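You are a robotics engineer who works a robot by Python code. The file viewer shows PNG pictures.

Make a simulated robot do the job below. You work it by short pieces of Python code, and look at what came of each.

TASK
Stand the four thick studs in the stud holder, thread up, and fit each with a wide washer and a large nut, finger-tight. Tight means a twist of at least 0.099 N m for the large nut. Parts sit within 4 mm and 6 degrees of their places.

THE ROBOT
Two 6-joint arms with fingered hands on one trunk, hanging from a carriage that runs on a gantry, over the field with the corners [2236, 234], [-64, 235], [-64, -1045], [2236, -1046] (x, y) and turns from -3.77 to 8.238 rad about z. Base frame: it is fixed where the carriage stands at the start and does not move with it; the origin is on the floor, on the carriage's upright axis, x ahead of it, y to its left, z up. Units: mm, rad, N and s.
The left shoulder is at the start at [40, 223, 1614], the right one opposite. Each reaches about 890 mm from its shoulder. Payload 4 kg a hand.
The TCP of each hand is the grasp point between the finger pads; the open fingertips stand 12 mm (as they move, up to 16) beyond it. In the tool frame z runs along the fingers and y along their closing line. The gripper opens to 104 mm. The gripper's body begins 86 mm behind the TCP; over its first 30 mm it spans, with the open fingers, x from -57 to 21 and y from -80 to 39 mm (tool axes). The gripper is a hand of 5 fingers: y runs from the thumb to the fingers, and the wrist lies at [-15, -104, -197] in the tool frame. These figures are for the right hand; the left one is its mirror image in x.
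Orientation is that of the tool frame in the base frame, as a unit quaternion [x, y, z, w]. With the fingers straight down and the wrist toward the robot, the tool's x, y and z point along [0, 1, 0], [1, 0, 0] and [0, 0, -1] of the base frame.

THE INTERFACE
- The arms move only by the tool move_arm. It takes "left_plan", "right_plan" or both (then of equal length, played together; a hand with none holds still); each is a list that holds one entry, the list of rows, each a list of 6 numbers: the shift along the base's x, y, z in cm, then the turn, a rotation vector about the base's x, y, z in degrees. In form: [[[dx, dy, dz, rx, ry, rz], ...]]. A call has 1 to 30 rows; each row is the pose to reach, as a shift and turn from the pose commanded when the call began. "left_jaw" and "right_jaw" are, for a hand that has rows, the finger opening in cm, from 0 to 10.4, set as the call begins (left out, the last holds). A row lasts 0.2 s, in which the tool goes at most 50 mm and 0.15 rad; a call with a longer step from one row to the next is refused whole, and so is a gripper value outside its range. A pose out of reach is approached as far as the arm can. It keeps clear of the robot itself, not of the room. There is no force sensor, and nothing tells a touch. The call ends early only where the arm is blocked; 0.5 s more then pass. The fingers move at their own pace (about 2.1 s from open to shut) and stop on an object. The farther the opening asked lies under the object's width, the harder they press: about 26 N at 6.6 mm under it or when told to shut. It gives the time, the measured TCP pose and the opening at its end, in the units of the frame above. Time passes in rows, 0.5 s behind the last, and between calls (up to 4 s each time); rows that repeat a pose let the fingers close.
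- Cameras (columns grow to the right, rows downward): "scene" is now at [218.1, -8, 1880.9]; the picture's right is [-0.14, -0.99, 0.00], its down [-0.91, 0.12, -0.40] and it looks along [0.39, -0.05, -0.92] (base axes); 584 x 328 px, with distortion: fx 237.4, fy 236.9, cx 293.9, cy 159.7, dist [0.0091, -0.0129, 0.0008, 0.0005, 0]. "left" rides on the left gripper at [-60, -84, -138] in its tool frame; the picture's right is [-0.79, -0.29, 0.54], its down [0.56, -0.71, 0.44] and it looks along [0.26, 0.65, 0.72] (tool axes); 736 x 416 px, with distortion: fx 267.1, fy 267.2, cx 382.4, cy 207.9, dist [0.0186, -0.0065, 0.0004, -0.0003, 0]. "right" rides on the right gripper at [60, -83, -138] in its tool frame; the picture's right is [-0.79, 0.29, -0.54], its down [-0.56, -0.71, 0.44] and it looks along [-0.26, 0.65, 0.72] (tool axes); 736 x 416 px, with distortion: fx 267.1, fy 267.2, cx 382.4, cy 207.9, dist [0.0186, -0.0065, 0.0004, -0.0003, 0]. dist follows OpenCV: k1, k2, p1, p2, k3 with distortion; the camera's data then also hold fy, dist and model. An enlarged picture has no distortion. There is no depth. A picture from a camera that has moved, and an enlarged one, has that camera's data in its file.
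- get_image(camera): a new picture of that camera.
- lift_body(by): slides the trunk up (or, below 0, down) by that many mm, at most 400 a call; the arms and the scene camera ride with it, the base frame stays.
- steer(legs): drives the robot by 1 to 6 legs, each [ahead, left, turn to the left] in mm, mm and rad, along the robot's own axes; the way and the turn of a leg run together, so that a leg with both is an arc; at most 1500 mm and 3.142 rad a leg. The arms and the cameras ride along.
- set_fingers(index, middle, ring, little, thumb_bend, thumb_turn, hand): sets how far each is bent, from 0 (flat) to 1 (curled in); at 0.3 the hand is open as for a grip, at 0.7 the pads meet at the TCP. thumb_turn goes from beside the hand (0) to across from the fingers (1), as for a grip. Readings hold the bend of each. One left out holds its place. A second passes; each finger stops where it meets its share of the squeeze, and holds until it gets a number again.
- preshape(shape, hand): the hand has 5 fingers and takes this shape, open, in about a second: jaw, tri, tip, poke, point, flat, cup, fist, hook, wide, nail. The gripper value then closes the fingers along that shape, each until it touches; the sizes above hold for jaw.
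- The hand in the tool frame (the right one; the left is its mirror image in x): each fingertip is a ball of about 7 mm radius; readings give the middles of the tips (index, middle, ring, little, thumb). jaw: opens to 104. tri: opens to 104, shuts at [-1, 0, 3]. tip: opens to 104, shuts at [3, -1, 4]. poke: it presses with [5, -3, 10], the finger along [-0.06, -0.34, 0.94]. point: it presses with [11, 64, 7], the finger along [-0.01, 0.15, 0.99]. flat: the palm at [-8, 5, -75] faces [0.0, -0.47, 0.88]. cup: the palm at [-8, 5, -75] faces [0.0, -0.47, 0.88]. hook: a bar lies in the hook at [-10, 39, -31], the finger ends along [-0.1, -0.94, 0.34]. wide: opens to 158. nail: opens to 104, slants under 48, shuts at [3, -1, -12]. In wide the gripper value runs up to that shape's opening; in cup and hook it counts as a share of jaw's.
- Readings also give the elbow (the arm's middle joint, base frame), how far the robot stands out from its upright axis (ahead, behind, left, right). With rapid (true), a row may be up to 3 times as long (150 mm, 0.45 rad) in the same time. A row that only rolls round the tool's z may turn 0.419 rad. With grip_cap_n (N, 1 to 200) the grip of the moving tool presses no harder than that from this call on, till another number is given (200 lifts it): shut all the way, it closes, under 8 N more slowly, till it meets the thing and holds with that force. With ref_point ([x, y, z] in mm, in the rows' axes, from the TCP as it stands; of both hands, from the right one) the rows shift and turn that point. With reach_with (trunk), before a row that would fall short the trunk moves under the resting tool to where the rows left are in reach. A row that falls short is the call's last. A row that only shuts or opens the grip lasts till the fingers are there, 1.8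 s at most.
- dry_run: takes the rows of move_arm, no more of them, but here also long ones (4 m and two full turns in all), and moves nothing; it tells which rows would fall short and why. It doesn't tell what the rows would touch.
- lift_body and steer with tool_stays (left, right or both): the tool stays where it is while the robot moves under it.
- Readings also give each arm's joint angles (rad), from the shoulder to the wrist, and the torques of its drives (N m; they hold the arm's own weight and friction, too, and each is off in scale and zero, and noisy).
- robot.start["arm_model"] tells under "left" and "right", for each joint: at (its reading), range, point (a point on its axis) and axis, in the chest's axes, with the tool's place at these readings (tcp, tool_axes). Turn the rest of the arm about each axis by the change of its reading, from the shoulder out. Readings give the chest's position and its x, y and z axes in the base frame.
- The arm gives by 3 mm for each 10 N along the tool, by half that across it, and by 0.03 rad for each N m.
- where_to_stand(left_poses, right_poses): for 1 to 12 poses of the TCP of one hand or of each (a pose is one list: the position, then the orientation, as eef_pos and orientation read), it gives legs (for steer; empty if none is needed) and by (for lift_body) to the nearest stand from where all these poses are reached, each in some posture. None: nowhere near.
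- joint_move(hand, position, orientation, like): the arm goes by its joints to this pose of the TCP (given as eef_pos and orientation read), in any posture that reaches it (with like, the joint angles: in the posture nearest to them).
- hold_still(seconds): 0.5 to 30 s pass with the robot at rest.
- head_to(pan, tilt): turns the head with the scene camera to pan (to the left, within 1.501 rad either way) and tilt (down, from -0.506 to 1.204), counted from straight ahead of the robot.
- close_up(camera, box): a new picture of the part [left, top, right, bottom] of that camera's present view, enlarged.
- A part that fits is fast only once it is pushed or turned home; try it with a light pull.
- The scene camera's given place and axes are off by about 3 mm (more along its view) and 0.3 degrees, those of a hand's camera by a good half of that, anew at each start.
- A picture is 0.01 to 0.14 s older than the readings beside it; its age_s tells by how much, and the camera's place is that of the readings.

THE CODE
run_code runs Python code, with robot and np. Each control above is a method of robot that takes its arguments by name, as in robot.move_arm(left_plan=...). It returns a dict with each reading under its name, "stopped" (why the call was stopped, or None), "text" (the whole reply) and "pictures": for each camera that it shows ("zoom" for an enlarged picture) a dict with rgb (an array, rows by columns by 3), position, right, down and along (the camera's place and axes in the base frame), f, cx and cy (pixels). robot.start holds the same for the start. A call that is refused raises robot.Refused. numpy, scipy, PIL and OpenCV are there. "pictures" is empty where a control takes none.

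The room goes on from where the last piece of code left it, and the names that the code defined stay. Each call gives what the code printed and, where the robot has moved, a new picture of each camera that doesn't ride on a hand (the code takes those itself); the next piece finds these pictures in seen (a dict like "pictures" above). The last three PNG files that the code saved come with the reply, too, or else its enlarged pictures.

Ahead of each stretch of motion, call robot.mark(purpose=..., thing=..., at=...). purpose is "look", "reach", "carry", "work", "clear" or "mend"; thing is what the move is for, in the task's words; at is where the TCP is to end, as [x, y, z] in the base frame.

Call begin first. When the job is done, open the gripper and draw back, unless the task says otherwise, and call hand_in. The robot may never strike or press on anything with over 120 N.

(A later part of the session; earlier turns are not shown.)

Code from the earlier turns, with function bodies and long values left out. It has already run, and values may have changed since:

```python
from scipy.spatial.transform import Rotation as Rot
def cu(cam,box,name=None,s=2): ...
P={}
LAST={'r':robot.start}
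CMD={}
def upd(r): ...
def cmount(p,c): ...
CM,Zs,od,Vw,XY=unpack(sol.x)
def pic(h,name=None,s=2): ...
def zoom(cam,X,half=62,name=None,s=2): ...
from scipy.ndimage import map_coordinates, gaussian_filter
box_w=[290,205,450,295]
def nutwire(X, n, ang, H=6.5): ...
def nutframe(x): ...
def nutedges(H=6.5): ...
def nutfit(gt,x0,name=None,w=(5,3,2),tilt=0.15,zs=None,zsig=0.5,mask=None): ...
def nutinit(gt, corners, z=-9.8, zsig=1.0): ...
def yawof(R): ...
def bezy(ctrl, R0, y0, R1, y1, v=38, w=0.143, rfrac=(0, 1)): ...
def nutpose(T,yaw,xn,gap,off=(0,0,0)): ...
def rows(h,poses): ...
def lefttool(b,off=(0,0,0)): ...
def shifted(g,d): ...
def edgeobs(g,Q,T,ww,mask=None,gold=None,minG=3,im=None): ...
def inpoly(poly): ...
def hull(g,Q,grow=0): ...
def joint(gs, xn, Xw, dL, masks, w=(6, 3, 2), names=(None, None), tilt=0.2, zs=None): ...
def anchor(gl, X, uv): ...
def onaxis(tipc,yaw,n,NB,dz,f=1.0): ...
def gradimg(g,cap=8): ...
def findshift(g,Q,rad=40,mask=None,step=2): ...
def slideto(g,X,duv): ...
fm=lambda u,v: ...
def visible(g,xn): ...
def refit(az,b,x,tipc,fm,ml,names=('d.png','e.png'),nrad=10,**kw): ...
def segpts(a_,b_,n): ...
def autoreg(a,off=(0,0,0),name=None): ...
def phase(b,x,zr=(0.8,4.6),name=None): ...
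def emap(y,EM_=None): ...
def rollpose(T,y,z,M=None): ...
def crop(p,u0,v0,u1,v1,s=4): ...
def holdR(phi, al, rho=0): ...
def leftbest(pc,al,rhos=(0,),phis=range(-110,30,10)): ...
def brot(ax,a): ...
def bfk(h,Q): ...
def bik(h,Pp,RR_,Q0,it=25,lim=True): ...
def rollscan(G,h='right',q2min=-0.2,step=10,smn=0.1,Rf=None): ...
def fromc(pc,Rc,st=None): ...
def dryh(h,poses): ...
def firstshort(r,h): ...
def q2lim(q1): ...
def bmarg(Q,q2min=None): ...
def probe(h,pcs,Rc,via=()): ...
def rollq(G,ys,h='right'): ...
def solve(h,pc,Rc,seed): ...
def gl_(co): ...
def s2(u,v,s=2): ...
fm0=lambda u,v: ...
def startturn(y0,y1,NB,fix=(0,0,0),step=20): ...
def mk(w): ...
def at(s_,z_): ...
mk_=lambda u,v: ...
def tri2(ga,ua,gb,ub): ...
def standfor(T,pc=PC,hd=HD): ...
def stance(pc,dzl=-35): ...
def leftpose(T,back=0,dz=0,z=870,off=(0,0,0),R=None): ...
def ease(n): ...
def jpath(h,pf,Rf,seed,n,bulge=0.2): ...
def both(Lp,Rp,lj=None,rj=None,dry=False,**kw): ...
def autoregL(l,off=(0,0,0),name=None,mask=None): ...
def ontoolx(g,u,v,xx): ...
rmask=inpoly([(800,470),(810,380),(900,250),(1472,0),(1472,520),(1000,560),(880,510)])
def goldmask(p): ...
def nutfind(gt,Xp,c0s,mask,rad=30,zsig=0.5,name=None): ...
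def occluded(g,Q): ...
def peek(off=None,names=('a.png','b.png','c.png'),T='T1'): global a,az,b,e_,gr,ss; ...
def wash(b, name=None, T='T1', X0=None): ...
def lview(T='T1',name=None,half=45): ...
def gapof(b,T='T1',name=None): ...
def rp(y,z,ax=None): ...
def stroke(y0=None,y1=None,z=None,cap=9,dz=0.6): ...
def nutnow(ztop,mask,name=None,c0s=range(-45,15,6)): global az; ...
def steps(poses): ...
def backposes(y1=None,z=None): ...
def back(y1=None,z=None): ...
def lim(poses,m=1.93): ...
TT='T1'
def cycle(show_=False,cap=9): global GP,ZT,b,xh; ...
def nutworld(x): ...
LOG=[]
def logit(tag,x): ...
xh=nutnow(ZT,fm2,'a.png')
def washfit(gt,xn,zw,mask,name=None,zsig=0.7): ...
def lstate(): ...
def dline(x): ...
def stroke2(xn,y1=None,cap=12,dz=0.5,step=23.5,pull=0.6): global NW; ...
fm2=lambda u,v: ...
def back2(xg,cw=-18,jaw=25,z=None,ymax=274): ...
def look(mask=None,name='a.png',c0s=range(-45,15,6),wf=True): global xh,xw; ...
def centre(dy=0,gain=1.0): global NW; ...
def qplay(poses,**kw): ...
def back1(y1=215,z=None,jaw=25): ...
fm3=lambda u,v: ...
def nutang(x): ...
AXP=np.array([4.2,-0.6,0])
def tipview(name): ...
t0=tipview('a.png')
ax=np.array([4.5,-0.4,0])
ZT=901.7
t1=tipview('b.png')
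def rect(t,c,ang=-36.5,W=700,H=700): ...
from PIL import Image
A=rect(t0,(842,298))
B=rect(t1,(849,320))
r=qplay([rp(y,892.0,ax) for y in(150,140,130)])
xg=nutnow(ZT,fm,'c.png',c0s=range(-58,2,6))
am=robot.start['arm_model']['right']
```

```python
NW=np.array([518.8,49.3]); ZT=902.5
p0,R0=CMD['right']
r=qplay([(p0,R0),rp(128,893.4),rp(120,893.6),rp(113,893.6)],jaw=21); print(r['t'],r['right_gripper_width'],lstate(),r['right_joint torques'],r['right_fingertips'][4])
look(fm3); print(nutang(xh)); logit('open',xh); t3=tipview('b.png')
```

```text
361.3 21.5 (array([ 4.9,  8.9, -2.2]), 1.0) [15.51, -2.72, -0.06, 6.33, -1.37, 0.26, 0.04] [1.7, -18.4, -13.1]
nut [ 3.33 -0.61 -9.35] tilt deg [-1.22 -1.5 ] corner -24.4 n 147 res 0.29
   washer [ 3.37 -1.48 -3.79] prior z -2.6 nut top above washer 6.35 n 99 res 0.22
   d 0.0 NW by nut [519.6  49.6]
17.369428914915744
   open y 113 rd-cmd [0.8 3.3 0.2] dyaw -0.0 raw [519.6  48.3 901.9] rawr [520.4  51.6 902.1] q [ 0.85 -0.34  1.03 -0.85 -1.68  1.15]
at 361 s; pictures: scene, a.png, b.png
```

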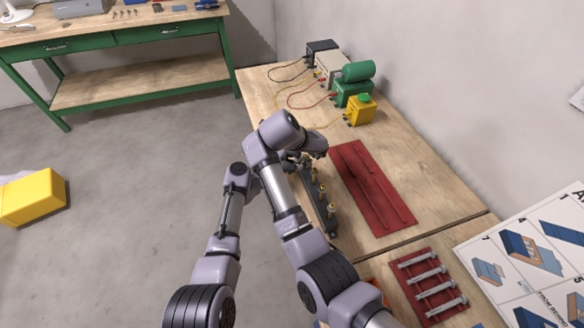

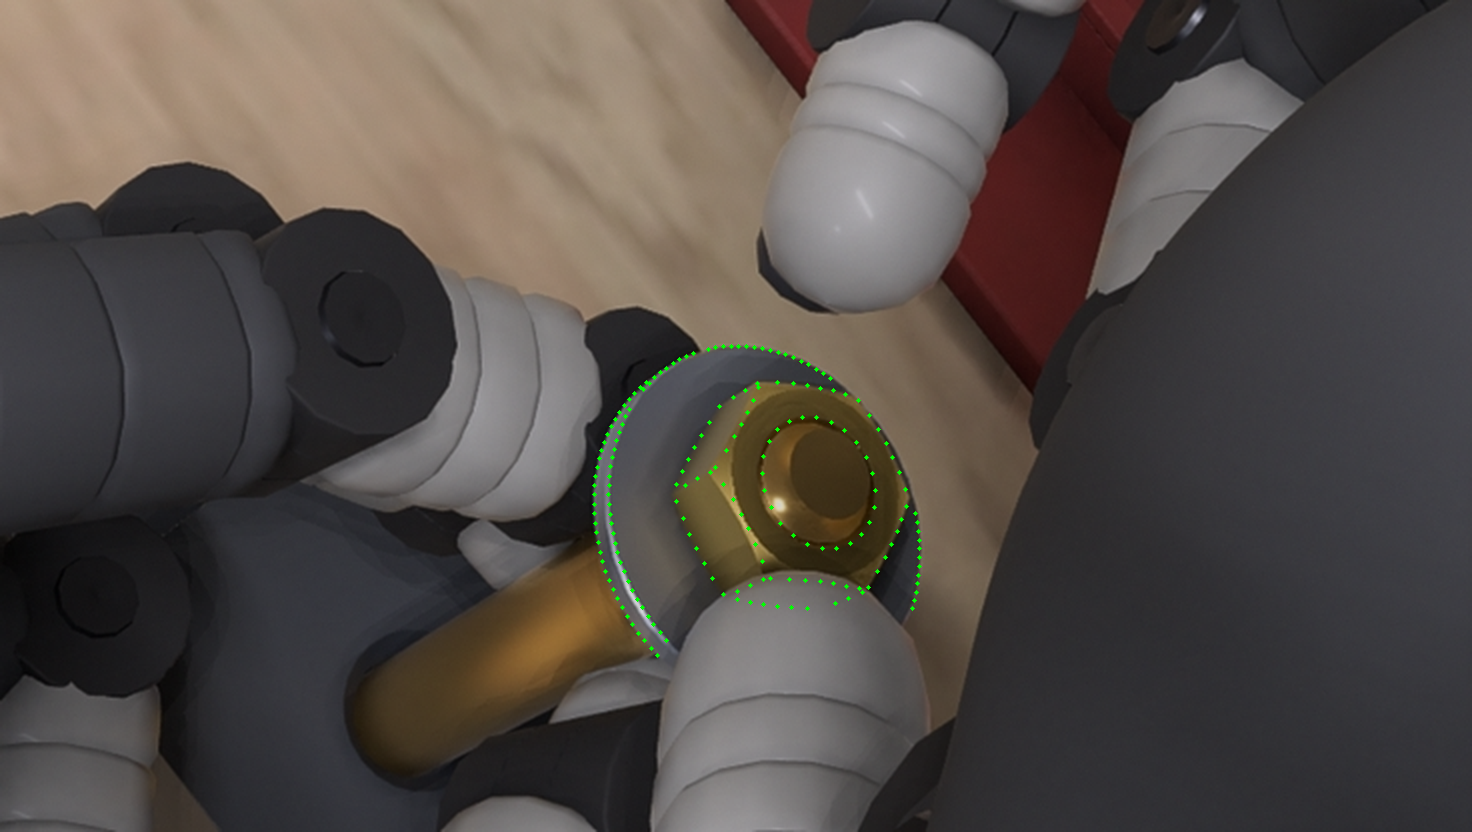

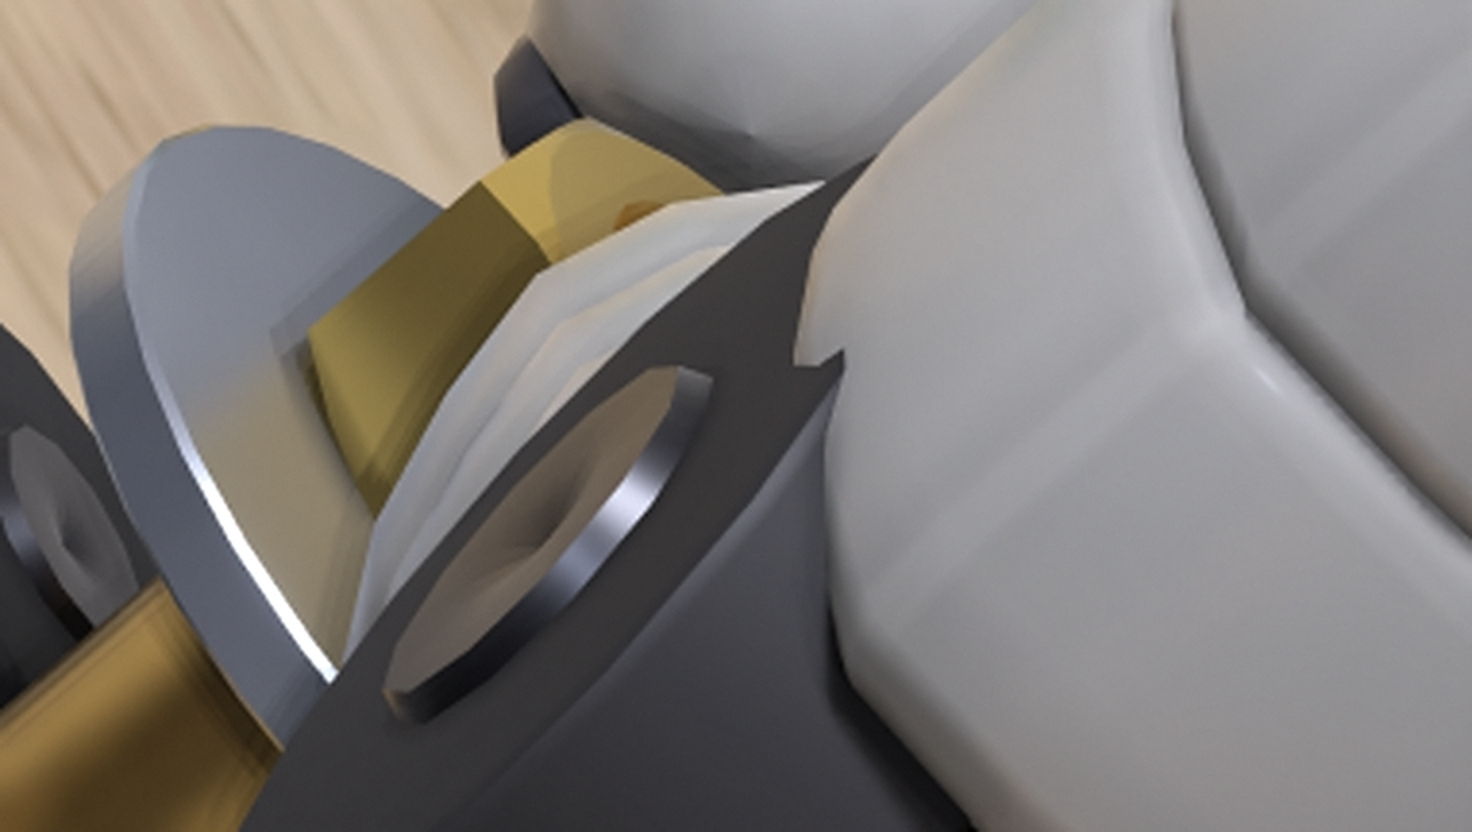

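```python
ax=np.array([3.4,-0.6,0]); NW=nutworld(ax); TW=[LAST['r']]
def rep(r,name=None):
    global xg
    TW.append(r); print(r['t'],r['right_gripper_width'],lstate(),r['right_fingertips'][0],r['right_fingertips'][4],r['right_joint torques'])
    xg=nutnow(ZT,fm,name,c0s=range(-58,2,6)); print('d',round(dline(xg),1),'angle',round(nutang(xg),1)); logit('shut',xg)
ZT=902.0
rep(qplay([rp(113,893.2,ax),rp(111,892.6,ax),rp(101,892.6,ax)],jaw=0,grip_cap_n=26),'a.png')
rep(qplay([rp(95,892.6,ax),rp(89,892.6,ax)]),'b.png')
```

```text
363.2 7.9 (array([ 5. ,  9.1, -2.2]), 1.0) [7.0, 9.3, -11.9] [-2.2, -14.7, -12.8] [14.47, -2.9, 0.09, 5.88, -1.01, -0.29, -0.03]
nut [ 1.91 -1.31 -9.46] tilt deg [-3.92 -3.29] corner -61.4 n 95 res 0.4
d -1.2 angle 42.4
   shut y 101 rd-cmd [-0.7  2.9  1.2] dyaw 0.0 raw [521.2  48.  901. ] rawr [520.5  50.8 902.1] q [ 0.93 -0.34  0.88 -0.87 -1.76  1.39]
364.1 7.2 (array([ 5. ,  9.1, -2.2]), 1.0) [6.6, 9.0, -10.8] [-2.2, -14.7, -12.8] [15.15, -1.95, 0.15, 6.15, -0.95, -0.28, 0.05]
nut [ 2.   -1.5  -9.45] tilt deg [-3.02 -4.41] corner -38.6 n 109 res 0.39
d -1.1 angle 7.6
   shut y 89 rd-cmd [0.4 3.1 1.7] dyaw -0.1 raw [521.1  47.5 901. ] rawr [521.5  50.6 902.7] q [ 1.02 -0.33  0.71 -0.83 -1.84  1.63]
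at 364 s; pictures: scene, a.png, b.png
```

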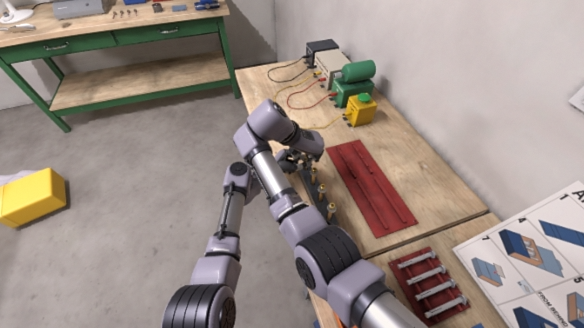

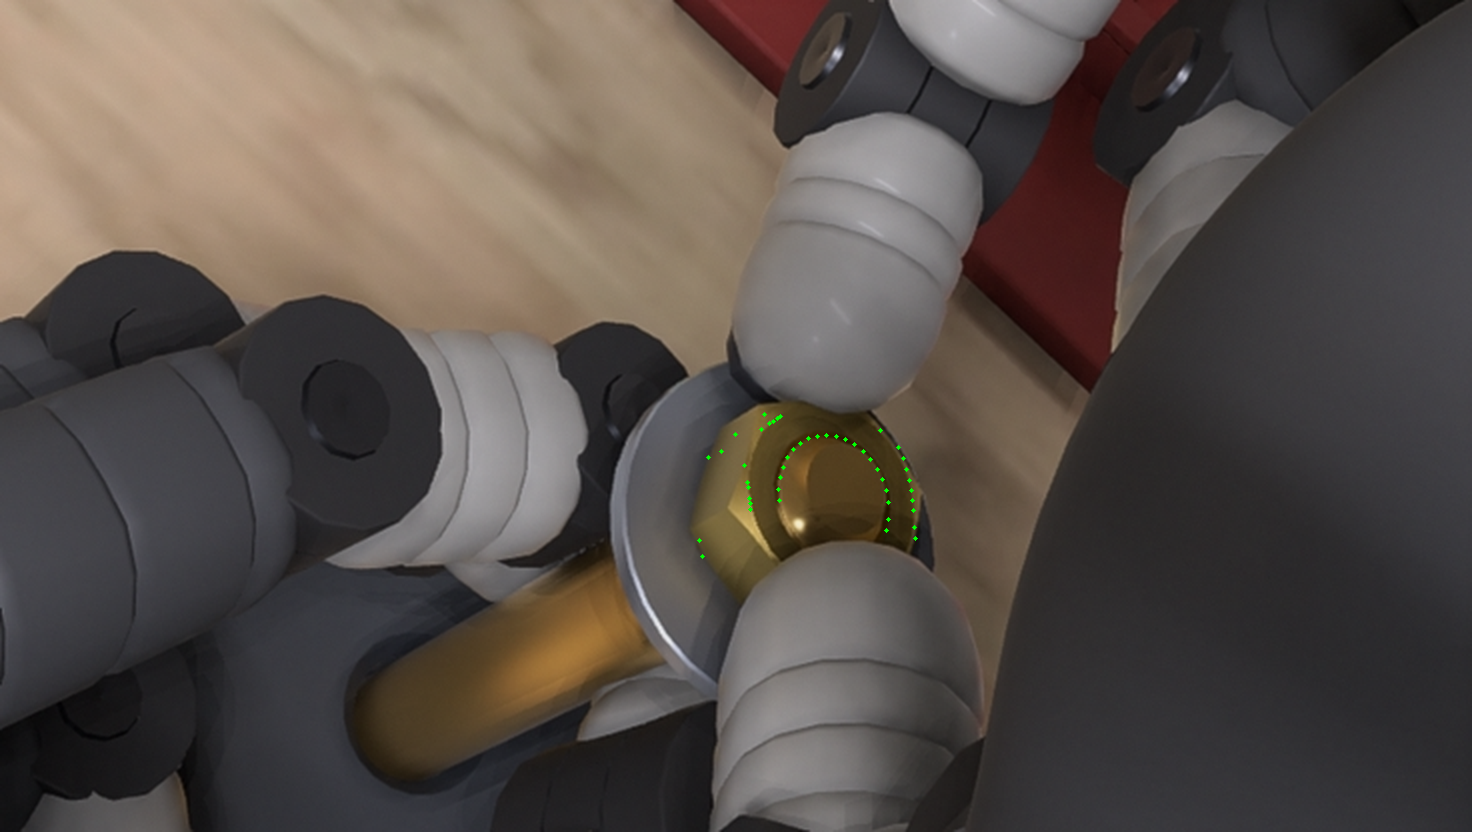

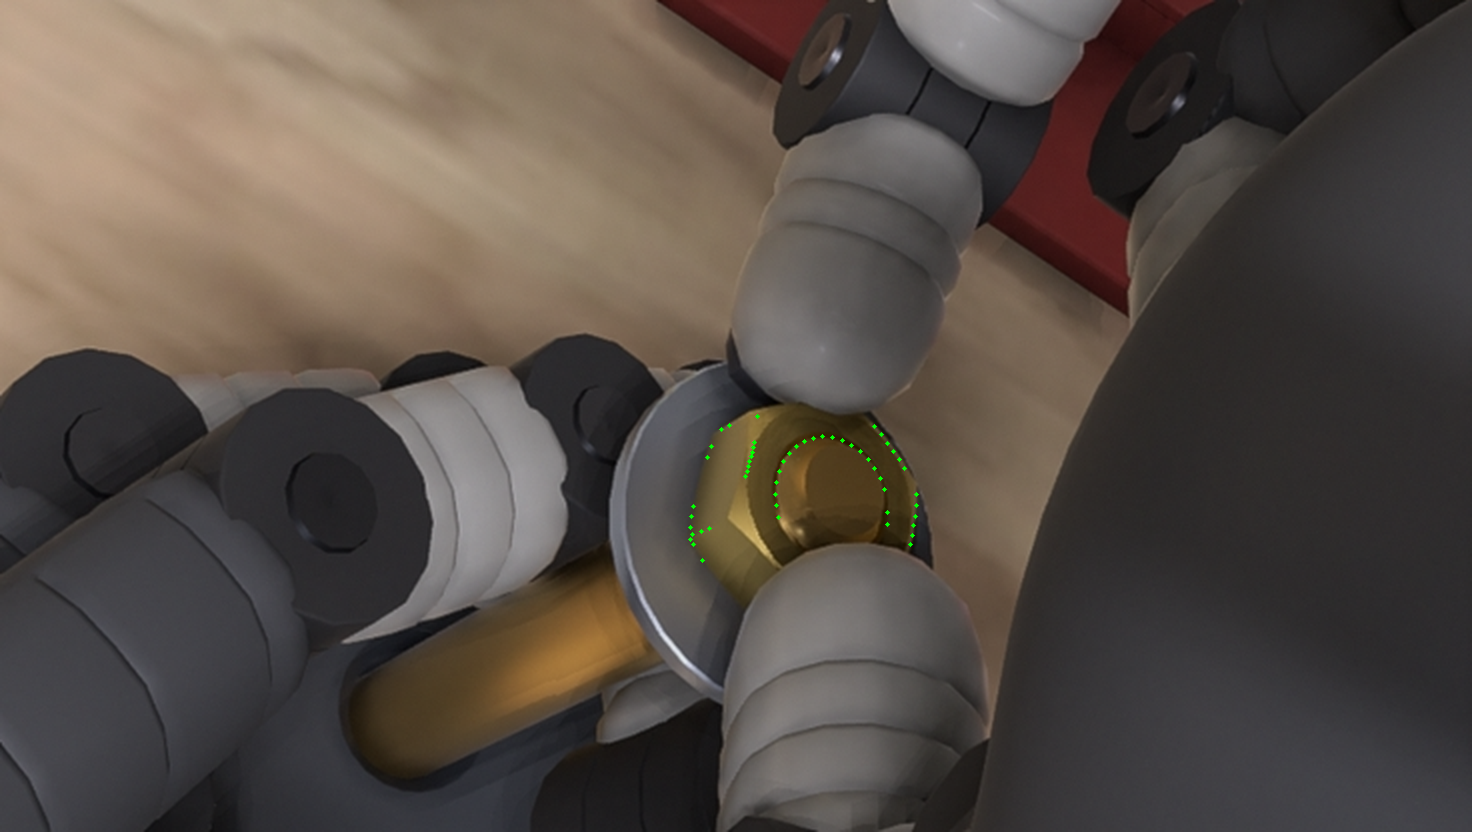

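```python
def chain(h,q7):
    am=robot.start['arm_model'][h]; T=np.eye(4); pts=[];axs=[];Ts=[]
    for k in range(7):
        a_=np.array(am['axis'][k],float); p_=np.array(am['point'][k],float); pts.append(T[:3,:3]@p_+T[:3,3]); axs.append(T[:3,:3]@a_)
        if np.linalg.norm(a_)>0:
            R_=Rot.from_rotvec(a_/np.linalg.norm(a_)*(q7[k]-am['at'][k])).as_matrix(); S=np.eye(4); S[:3,:3]=R_; S[:3,3]=p_-R_@p_; T=T@S
        Ts.append(T.copy())
    return np.array(pts),np.array(axs),Ts,T[:3,:3]@np.array(am['tcp'])+T[:3,3],T[:3,:3]@np.array(am['tool_axes']).T
JI=[0,1,3,4,5,6]
def jac(L_,h='right',X=(4,-0.5,-8)):
    pts,axs,Ts,p,R=chain(h,L_[h+'_joint angles']); c=p+R@np.array(X)
    return np.array([np.r_[R.T@np.cross(axs[k],(c-pts[k])/1000),R.T@axs[k]] for k in JI])
def greg(L_,h='right'):
    pts,axs,Ts,p,R=chain(h,L_[h+'_joint angles']); am=robot.start['arm_model'][h]; Y=np.zeros((6,24)); g=np.array([0,0,9.81])
    for i,k in enumerate(JI):
        for j,l in enumerate(JI):
            if l<k: continue
            o=(Ts[l][:3,:3]@np.array(am['point'][l])+Ts[l][:3,3]-pts[k])/1000
            Y[i,4*j]=axs[k]@np.cross(o,g); Y[i,4*j+1:4*j+4]=[axs[k]@np.cross(Ts[l][:3,m],g) for m in range(3)]
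    return Y
seen_=set(); free=[]
cands=[v for k,v in list(globals().items()) if isinstance(v,dict) and 'right_joint torques' in v]+LOG+[robot.start]
for L_ in cands:
    if 'right_joint torques' in L_ and L_['t'] not in seen_: seen_.add(L_['t']); free.append(L_)
print(sorted((L_['t'],L_['right_gripper_width']) for L_ in free))
for L_ in TW: print(jac(L_).round(3))
```

```text
[(0.0, 103.3), (311.6, 6.7), (320.6, 24.6), (323.9, 0.0), (326.1, 27.3), (327.7, 27.3), (330.6, 6.3), (334.3, 26.8), (334.9, 26.8), (338.1, 8.7), (342.1, 25.5), (345.4, 7.5), (348.1, 25.5), (349.3, 19.1), (351.9, 8.6), (353.1, 7.1), (355.8, 23.2), (358.4, 5.7), (359.4, 3.4), (361.3, 21.5), (363.2, 7.9), (364.1, 7.2)]
[[ 0.24  0.12 -0.62 -0.44  0.9  -0.  ]
 [-0.26  0.59  0.03 -0.59 -0.29  0.75]
 [ 0.03  0.08 -0.32 -0.19  0.96  0.22]
 [ 0.09 -0.14  0.14  0.91  0.26 -0.33]
 [ 0.2   0.07 -0.06 -0.41  0.73 -0.55]
 [ 0.03  0.01 -0.01 -0.    0.6   0.8 ]]
[[ 0.26  0.07 -0.62 -0.25  0.97  0.  ]
 [-0.13  0.65  0.03 -0.58 -0.15  0.8 ]
 [ 0.07  0.06 -0.3   0.02  0.98  0.2 ]
 [ 0.04 -0.15  0.15  0.97  0.03 -0.26]
 [ 0.21  0.02 -0.03 -0.18  0.79 -0.59]
 [ 0.03  0.01 -0.01 -0.    0.6   0.8 ]]
[[ 0.27  0.01 -0.62 -0.04  1.    0.  ]
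 [ 0.01  0.67  0.02 -0.53 -0.02  0.85]
 [ 0.11  0.03 -0.29  0.24  0.96  0.17]
 [-0.   -0.15  0.15  0.96 -0.21 -0.17]
 [ 0.21 -0.02 -0.01  0.06  0.8  -0.6 ]
 [ 0.03  0.01 -0.01 -0.    0.6   0.8 ]]
at 364 s; pictures: none, as the robot has not moved
```

```python
SG=np.array([0.5,0.4,0.3,0.06,0.06,0.035])
def tq(L_,h='right'): return np.array(L_[h+'_joint torques'])[JI]
def fitg(Ls):
    A=np.vstack([np.c_[greg(L_),np.eye(6)]/SG[:,None] for L_ in Ls]); y=np.concatenate([tq(L_)/SG for L_ in Ls])
    sp=np.r_[np.concatenate([[m,0.1*m,0.1*m,0.1*m] for m in(2,2,1.5,0.7,0.5,1.0)]),[0.6,0.6,0.4,0.15,0.15,0.1]]
    H=A.T@A+np.diag(1/sp**2); th=np.linalg.solve(H,A.T@y); return th,np.linalg.inv(H),(A@th-y).reshape(-1,6).std(0)
def wrench(L_,th,C):
    Y=np.c_[greg(L_),np.eye(6)]; res=tq(L_)-Y@th; Cn=Y@C@Y.T+np.diag(SG**2); J=jac(L_)
    H=J.T@np.linalg.solve(Cn,J)+np.diag(1/np.array([30,30,30,0.04,0.04,1.0])**2); w=np.linalg.solve(H,J.T@np.linalg.solve(Cn,res)); return w,np.sqrt(np.diag(np.linalg.inv(H))),res
ALL=sorted(free,key=lambda L_:L_['t']); FR=[L_ for L_ in ALL if L_['right_gripper_width']>15]
th,Cg,rs=fitg(FR); print(rs.round(2))
for L_ in ALL:
    w,sd,res=wrench(L_,th,Cg); Rr=Rot.from_quat(L_['right_orientation']).as_matrix(); print(L_['t'],round(yawof(Rr)%360),L_['right_gripper_width'],'F',w[:3].round(1),'Mz',round(w[5],3),'+-',round(sd[5],3),'thumb x',L_['right_fingertips'][4][0])
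```

```text
[0.8  0.61 0.72 0.9  0.67 1.02]
0.0 0 103.3 F [-0.1  0.2  0.2] Mz -0.04 +- 0.055 thumb x -0.7
311.6 82 6.7 F [-5.5 -0.7 -0.7] Mz 0.031 +- 0.052 thumb x 0.8
320.6 262 24.6 F [-0.1 -0.   0.1] Mz 0.012 +- 0.047 thumb x -0.8
323.9 78 0.0 F [-11.8   3.5  -4.4] Mz -0.019 +- 0.052 thumb x 0.6
326.1 215 27.3 F [0.2 0.4 0.3] Mz 0.022 +- 0.048 thumb x 0.1
327.7 245 27.3 F [-0.2 -0.1 -0.5] Mz -0.04 +- 0.047 thumb x 0.1
330.6 80 6.3 F [-2.  -2.8  0.9] Mz 0.009 +- 0.052 thumb x -0.7
334.3 266 26.8 F [-0.1 -0.2  0.1] Mz 0.016 +- 0.047 thumb x 1.4
334.9 266 26.8 F [0.3 0.2 0.2] Mz 0.004 +- 0.047 thumb x 1.4
338.1 80 8.7 F [-1.  -1.1  2.3] Mz -0.069 +- 0.052 thumb x -0.3
342.1 264 25.5 F [-0.2  0.   0.1] Mz 0.052 +- 0.047 thumb x 0.1
345.4 80 7.5 F [ 0.4 -3.3  2.1] Mz -0.004 +- 0.052 thumb x -0.1
348.1 215 25.5 F [0.5 0.1 0.4] Mz 0.05 +- 0.048 thumb x 0.2
349.3 261 19.1 F [-0.4 -0.1 -0.1] Mz -0.064 +- 0.047 thumb x 1.3
351.9 100 8.6 F [ 2.6 -2.2  3.9] Mz -0.031 +- 0.05 thumb x -1.5
353.1 80 7.1 F [ 3.3 -3.2  5. ] Mz 0.044 +- 0.052 thumb x -1.5
355.8 217 23.2 F [ 0.2 -0.4 -0.6] Mz 0.004 +- 0.048 thumb x 0.8
358.4 161 5.7 F [-0.4 -4.1  1.5] Mz 0.084 +- 0.049 thumb x -3.4
359.4 130 3.4 F [ 6.1 -6.1  2.4] Mz 0.009 +- 0.049 thumb x -3.6
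361.3 113 21.5 F [-0.3  0.1  0. ] Mz -0.022 +- 0.049 thumb x 1.7
363.2 101 7.9 F [-1.7 -1.   1.7] Mz -0.009 +- 0.05 thumb x -2.2
364.1 89 7.2 F [-1.  -0.   2.2] Mz 0.058 +- 0.051 thumb x -2.2
at 364 s; pictures: none, as the robot has not moved
```

```python
m_=robot.mark(purpose='work',thing='large nut, finger-tight',at=[521,51,894]); print(m_ if not isinstance(m_,dict) else list(m_))
d_=robot.dry_run(right_plan=[[[0,0,0,0,0,0]]]); print(list(d_), d_.get('right_joint torques'))
HS=[]
for k in range(3):
    r=upd(robot.hold_still(seconds=0.5)); HS.append(r); print(r['t'],r['right_joint torques'],r['right_fingertips'][4],r['left_joint torques'])
xg=nutnow(ZT,fm,'a.png',c0s=range(-46,-28,6)); print(nutang(xg))
```

```text
['pictures']
['stopped', 'text', 'every row is in reach', 'right fingertips at the last pose, as now bent (base frame)', 'pictures'] None
364.6 [14.99, -2.37, 0.28, 5.81, -1.13, -0.06, 0.05] [-2.2, -14.7, -12.8] [20.98, 4.74, 0.04, 7.88, -0.22, 1.31, 0.01]
365.2 [14.99, -2.22, 0.04, 6.17, -1.06, -0.04, 0.03] [-0.6, -14.2, -13.2] [20.65, 4.61, 0.01, 7.93, -0.22, 1.31, 0.02]
365.7 [15.05, -2.3, 0.2, 5.94, -1.07, -0.08, 0.03] [-0.6, -14.2, -13.2] [20.64, 4.39, 0.03, 8.01, -0.22, 1.32, 0.03]
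nut [ 2.43 -1.4  -9.42] tilt deg [-3.05 -5.34] corner -36.2 n 103 res 0.3
5.19616179164332
at 366 s; pictures: scene, a.png
```

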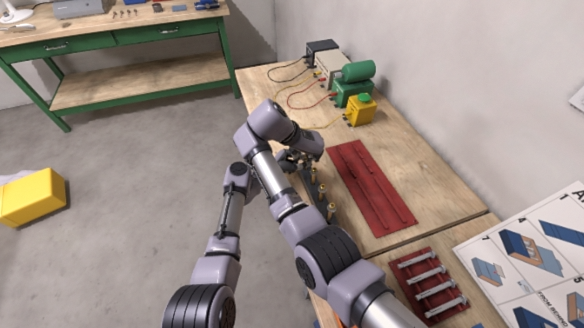

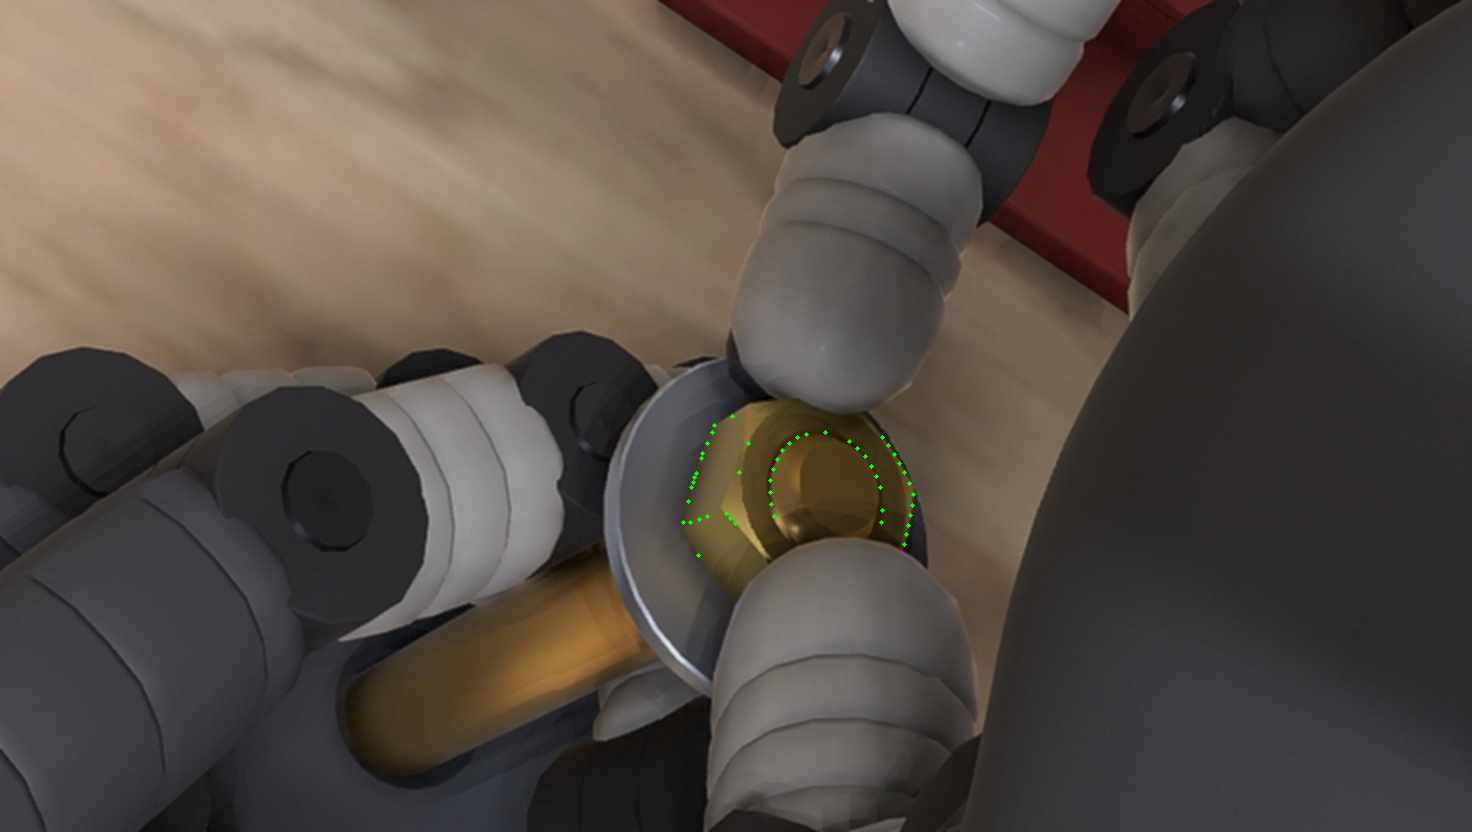

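```python
robot.mark(purpose='clear',thing='large nut',at=[521,51,935])
p0,R0=CMD['right']; r=qplay([(p0,R0),(p0+[0,0,0.6],R0)],jaw=24); print(r['t'],r['right_joint torques']); H0=[r]
r=upd(robot.hold_still(seconds=0.8)); H0.append(r); print(r['t'],r['right_joint torques'],r['left_joint torques'])
def mz(La,Lb):
    d=np.mean([tq(L_) for L_ in La],0)-np.mean([tq(L_) for L_ in Lb],0); J=jac(La[-1]); sg=np.array([0.5,0.4,0.3,0.05,0.05,0.02])
    H=J.T@(J/sg[:,None]**2)+np.diag(1/np.array([30,30,30,0.04,0.04,1.0])**2); return np.linalg.solve(H,J.T@(d/sg**2)).round(3)
print(mz(HS[1:],H0[1:]),mz(TW[-1:],H0[:1]),mz(TW[-1:],H0[1:]))
look(fm2); print(nutang(xh))
```

```text
367.9 [16.22, -2.72, 0.11, 6.47, -1.59, -0.06, 0.05]
368.7 [16.48, -2.44, 0.18, 6.23, -1.5, -0.04, 0.05] [20.38, 4.48, -0.02, 7.93, -0.24, 1.27, 0.01]
[ 0.03 -0.28  2.34  0.01 -0.    0.01] [-0.6  -0.44  3.1   0.04 -0.01  0.09] [-0.77 -0.52  2.58  0.03 -0.    0.08]
nut [ 3.1  -0.08 -9.55] tilt deg [-1.96 -0.65] corner -35.3 n 201 res 0.22
   washer [ 2.78 -0.24 -3.02] prior z -3.0 nut top above washer 6.39 n 98 res 0.32
   d -0.35 NW by nut [519.8  50.1]
4.33341452863263
at 369 s; pictures: scene, a.png
```

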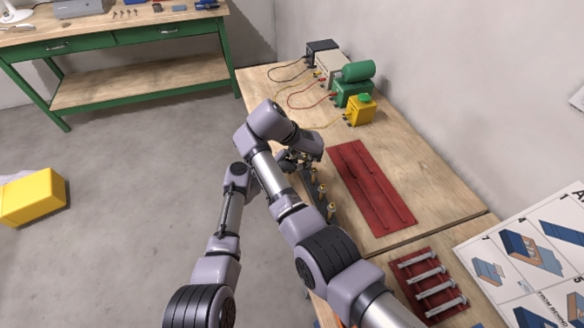

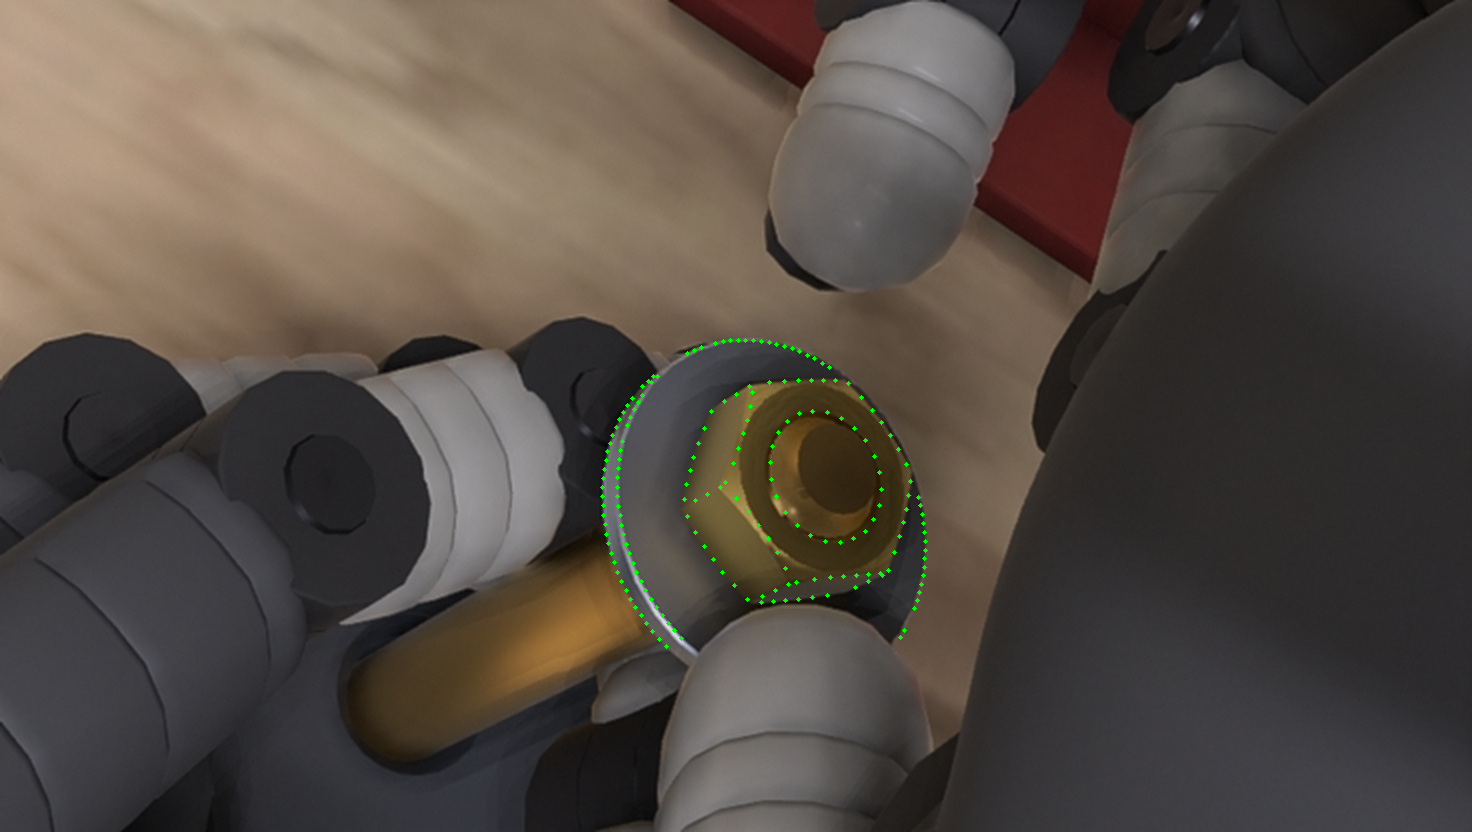

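```python
robot.mark(purpose='clear',thing='large nut',at=[521,51,940])
p0,R0=CMD['right']; NW=np.array([521.5,50.5]); AXT=np.array([-1.5,-0.5,0])
ys=np.linspace(89,205,15)[1:]; zs=893.5+(940-893.5)*np.sin(np.linspace(0,1,15)[1:]*np.pi/2)
Rp=[rp(y,z,AXP+(AXT-AXP)*k/13) for k,(y,z) in enumerate(zip(ys,zs))]
print(both([CMD['left']]*14,Rp,dry=True))
```

```text
every row is in reach
at 369 s; pictures: scene
```

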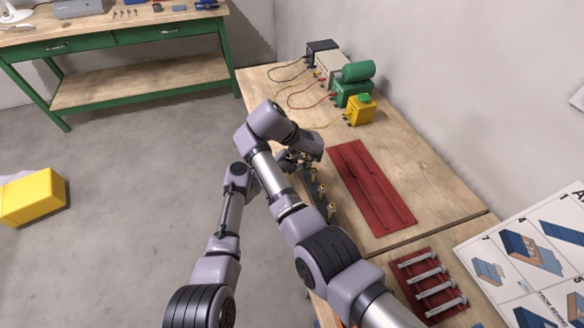

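```python
r=both([CMD['left']]*14,Rp,lj=30); print(lstate())
r=upd(robot.preshape(shape='tri',hand='right')); print(r['t'],r['right_fingertips'])
l=pic('left'); e2,gl=autoregL(l,(1,-1,-2),'a.png',rmask)
b=lview(TT,'b.png',half=80); ss=zoom('scene',P['T1']+[0,-10,-20],30,'c.png')
```

```text
t=372.6 left p=[521.8  50.1 868.2] w=30.1 q=[ 0.9  -0.33  0.6   1.24 -0.9  -0.05] err=[ 0.78 -0.9  -4.31] rot=[-0.05  0.   -0.38]
t=372.6 right p=[520.7  49.1 939.5] w=25.5 q=[ 0.83 -0.09  1.49  0.21 -1.72 -0.35] err=[-0.35  2.01  0.87] rot=[-0.19  0.12  0.16]
(array([ 0.8, -0.9, -4.3]), 30.1)
373.5 [[11.0, 57.0, 3.4], [-10.3, 52.1, 5.4], [-25.9, -6.8, -54.6], [-42.1, -8.9, -61.4], [0.1, -58.4, 1.4]]
L true-cmd [ 0.78 -0.19 -4.05] rot [-0.13  0.13 -0.02] n 88 res 0.17
at 374 s; pictures: scene, a.png, b.png, c.png
```

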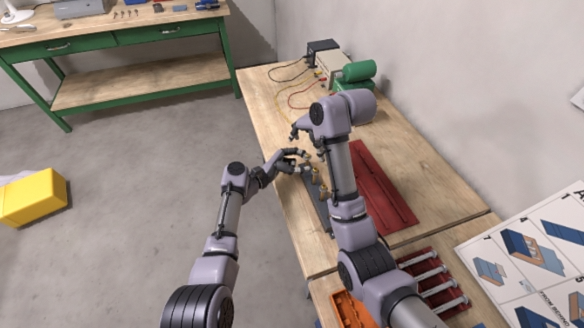

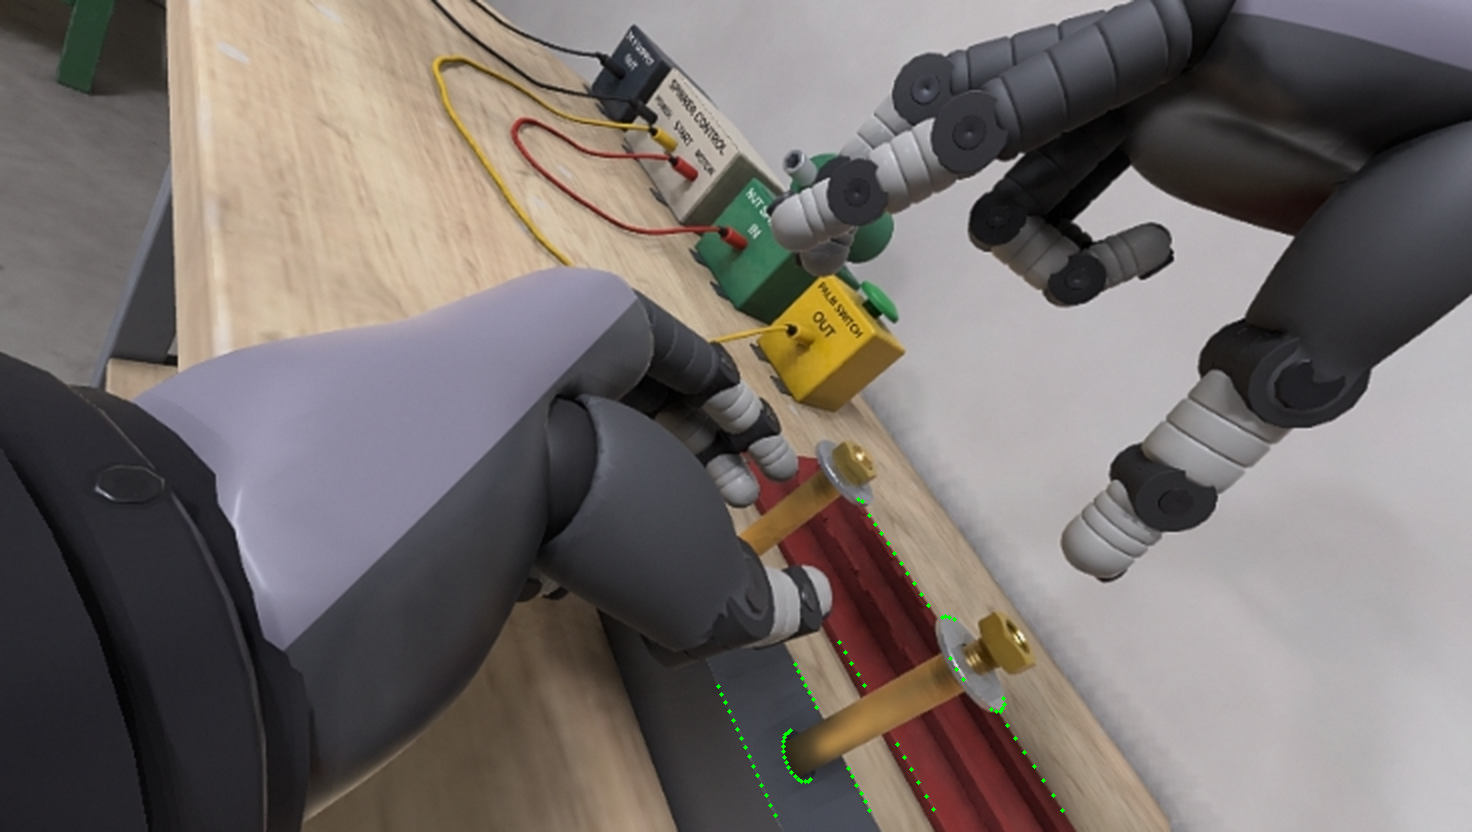

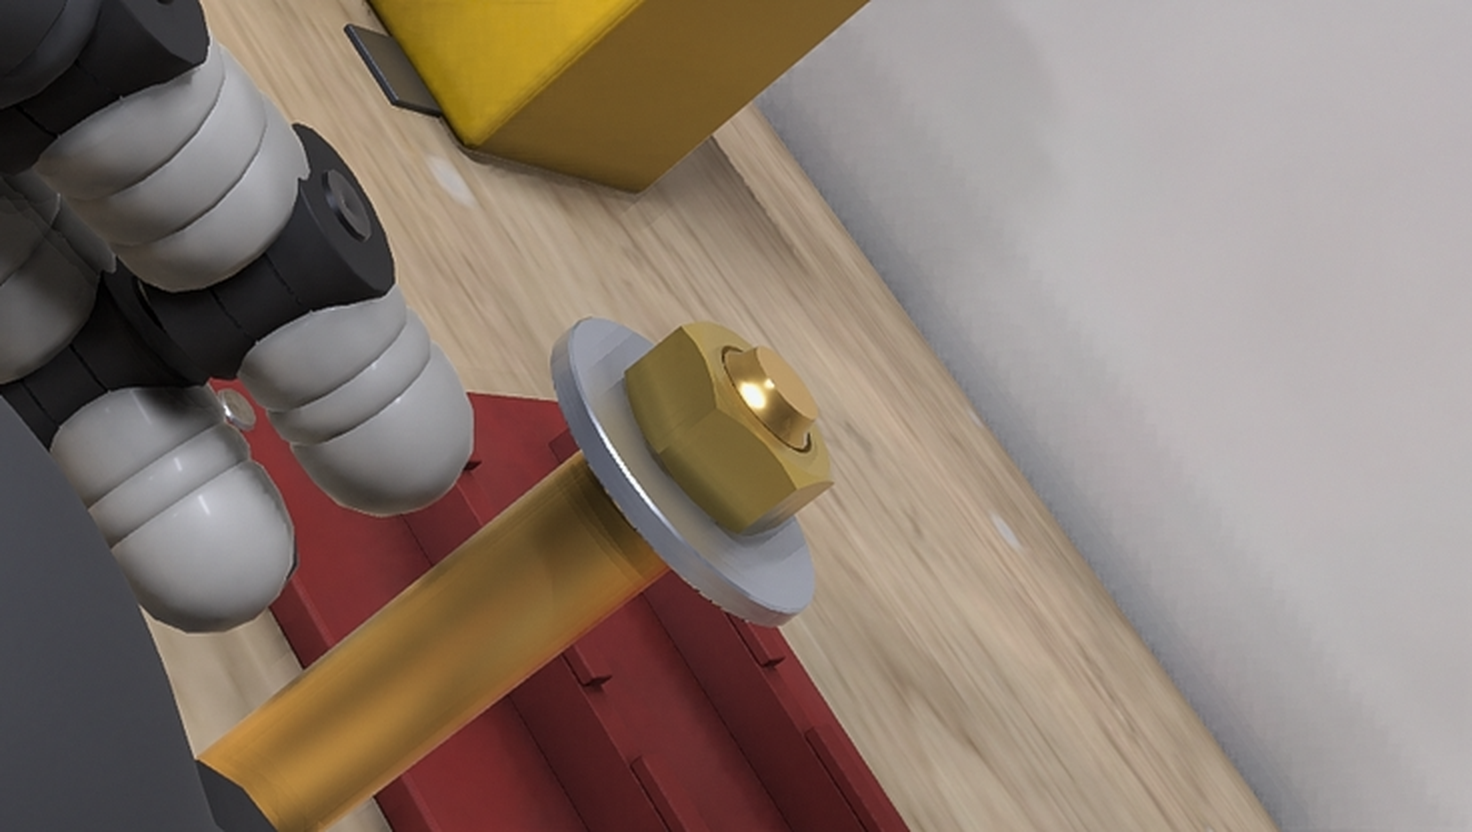

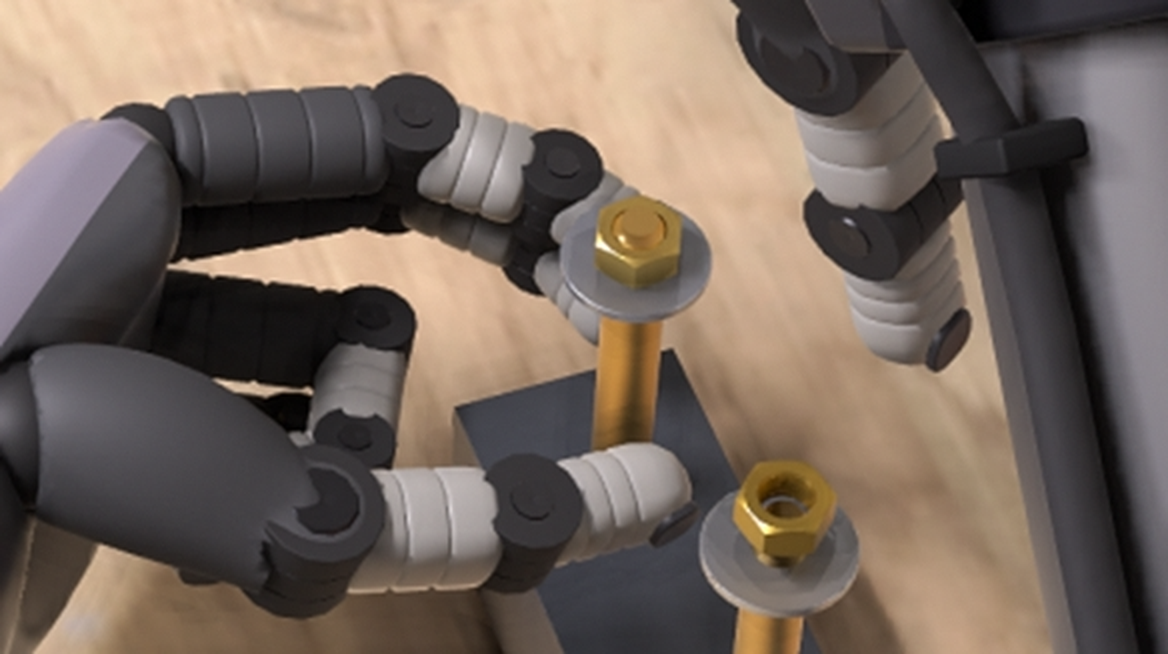

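```python
robot.mark(purpose='reach',thing='large nut',at=[522,52,911])
eL=np.array([0.8,-0.6,-4.0]); AXT=np.array([-1.5,0.5,0]); NW=np.array([522.2,51.5])
pL,RL_=CMD['left']; pL2=pL-1.0*RL_[:,2]
Rp=[rp(205,z,AXT) for z in(939,937,934,930,925,920,915,912)]
r=both([(pL2,RL_)]*8,Rp,lj=0,rj=26,grip_cap_n=12); print(lstate(),r['right_fingertips'],r['left_fingertips'])
az=cmount(cu('right',box_w,'a.png'),CM['r']); b=lview(TT,'b.png',half=70); ss=zoom('scene',P['T1']+[0,-5,-5],25,'c.png')
```

```text
t=375.6 left p=[521.5  50.  869.6] w=6.6 q=[ 0.89 -0.33  0.61  1.23 -0.9  -0.05] err=[ 0.78 -0.06 -3.07] rot=[-0.05  0.   -0.38]
t=375.6 right p=[522.6  50.4 912.7] w=26.1 q=[ 0.78 -0.08  1.48  0.22 -1.67 -0.37] err=[-0.05  1.89  2.07] rot=[-0.19  0.12  0.16]
(array([ 0.8, -0.1, -3.1]), 6.6) [[7.6, 18.5, 3.7], [-10.3, 19.5, 4.2], [-25.9, -6.8, -54.6], [-42.1, -8.9, -61.4], [0.5, -21.3, 3.1]] [[-6.1, 9.6, 3.7], [10.6, 12.0, 3.7], [25.3, -7.8, -58.6], [41.9, -8.1, -64.4], [-0.3, -9.6, 2.1]]
at 376 s; pictures: scene, a.png, b.png, c.png
```

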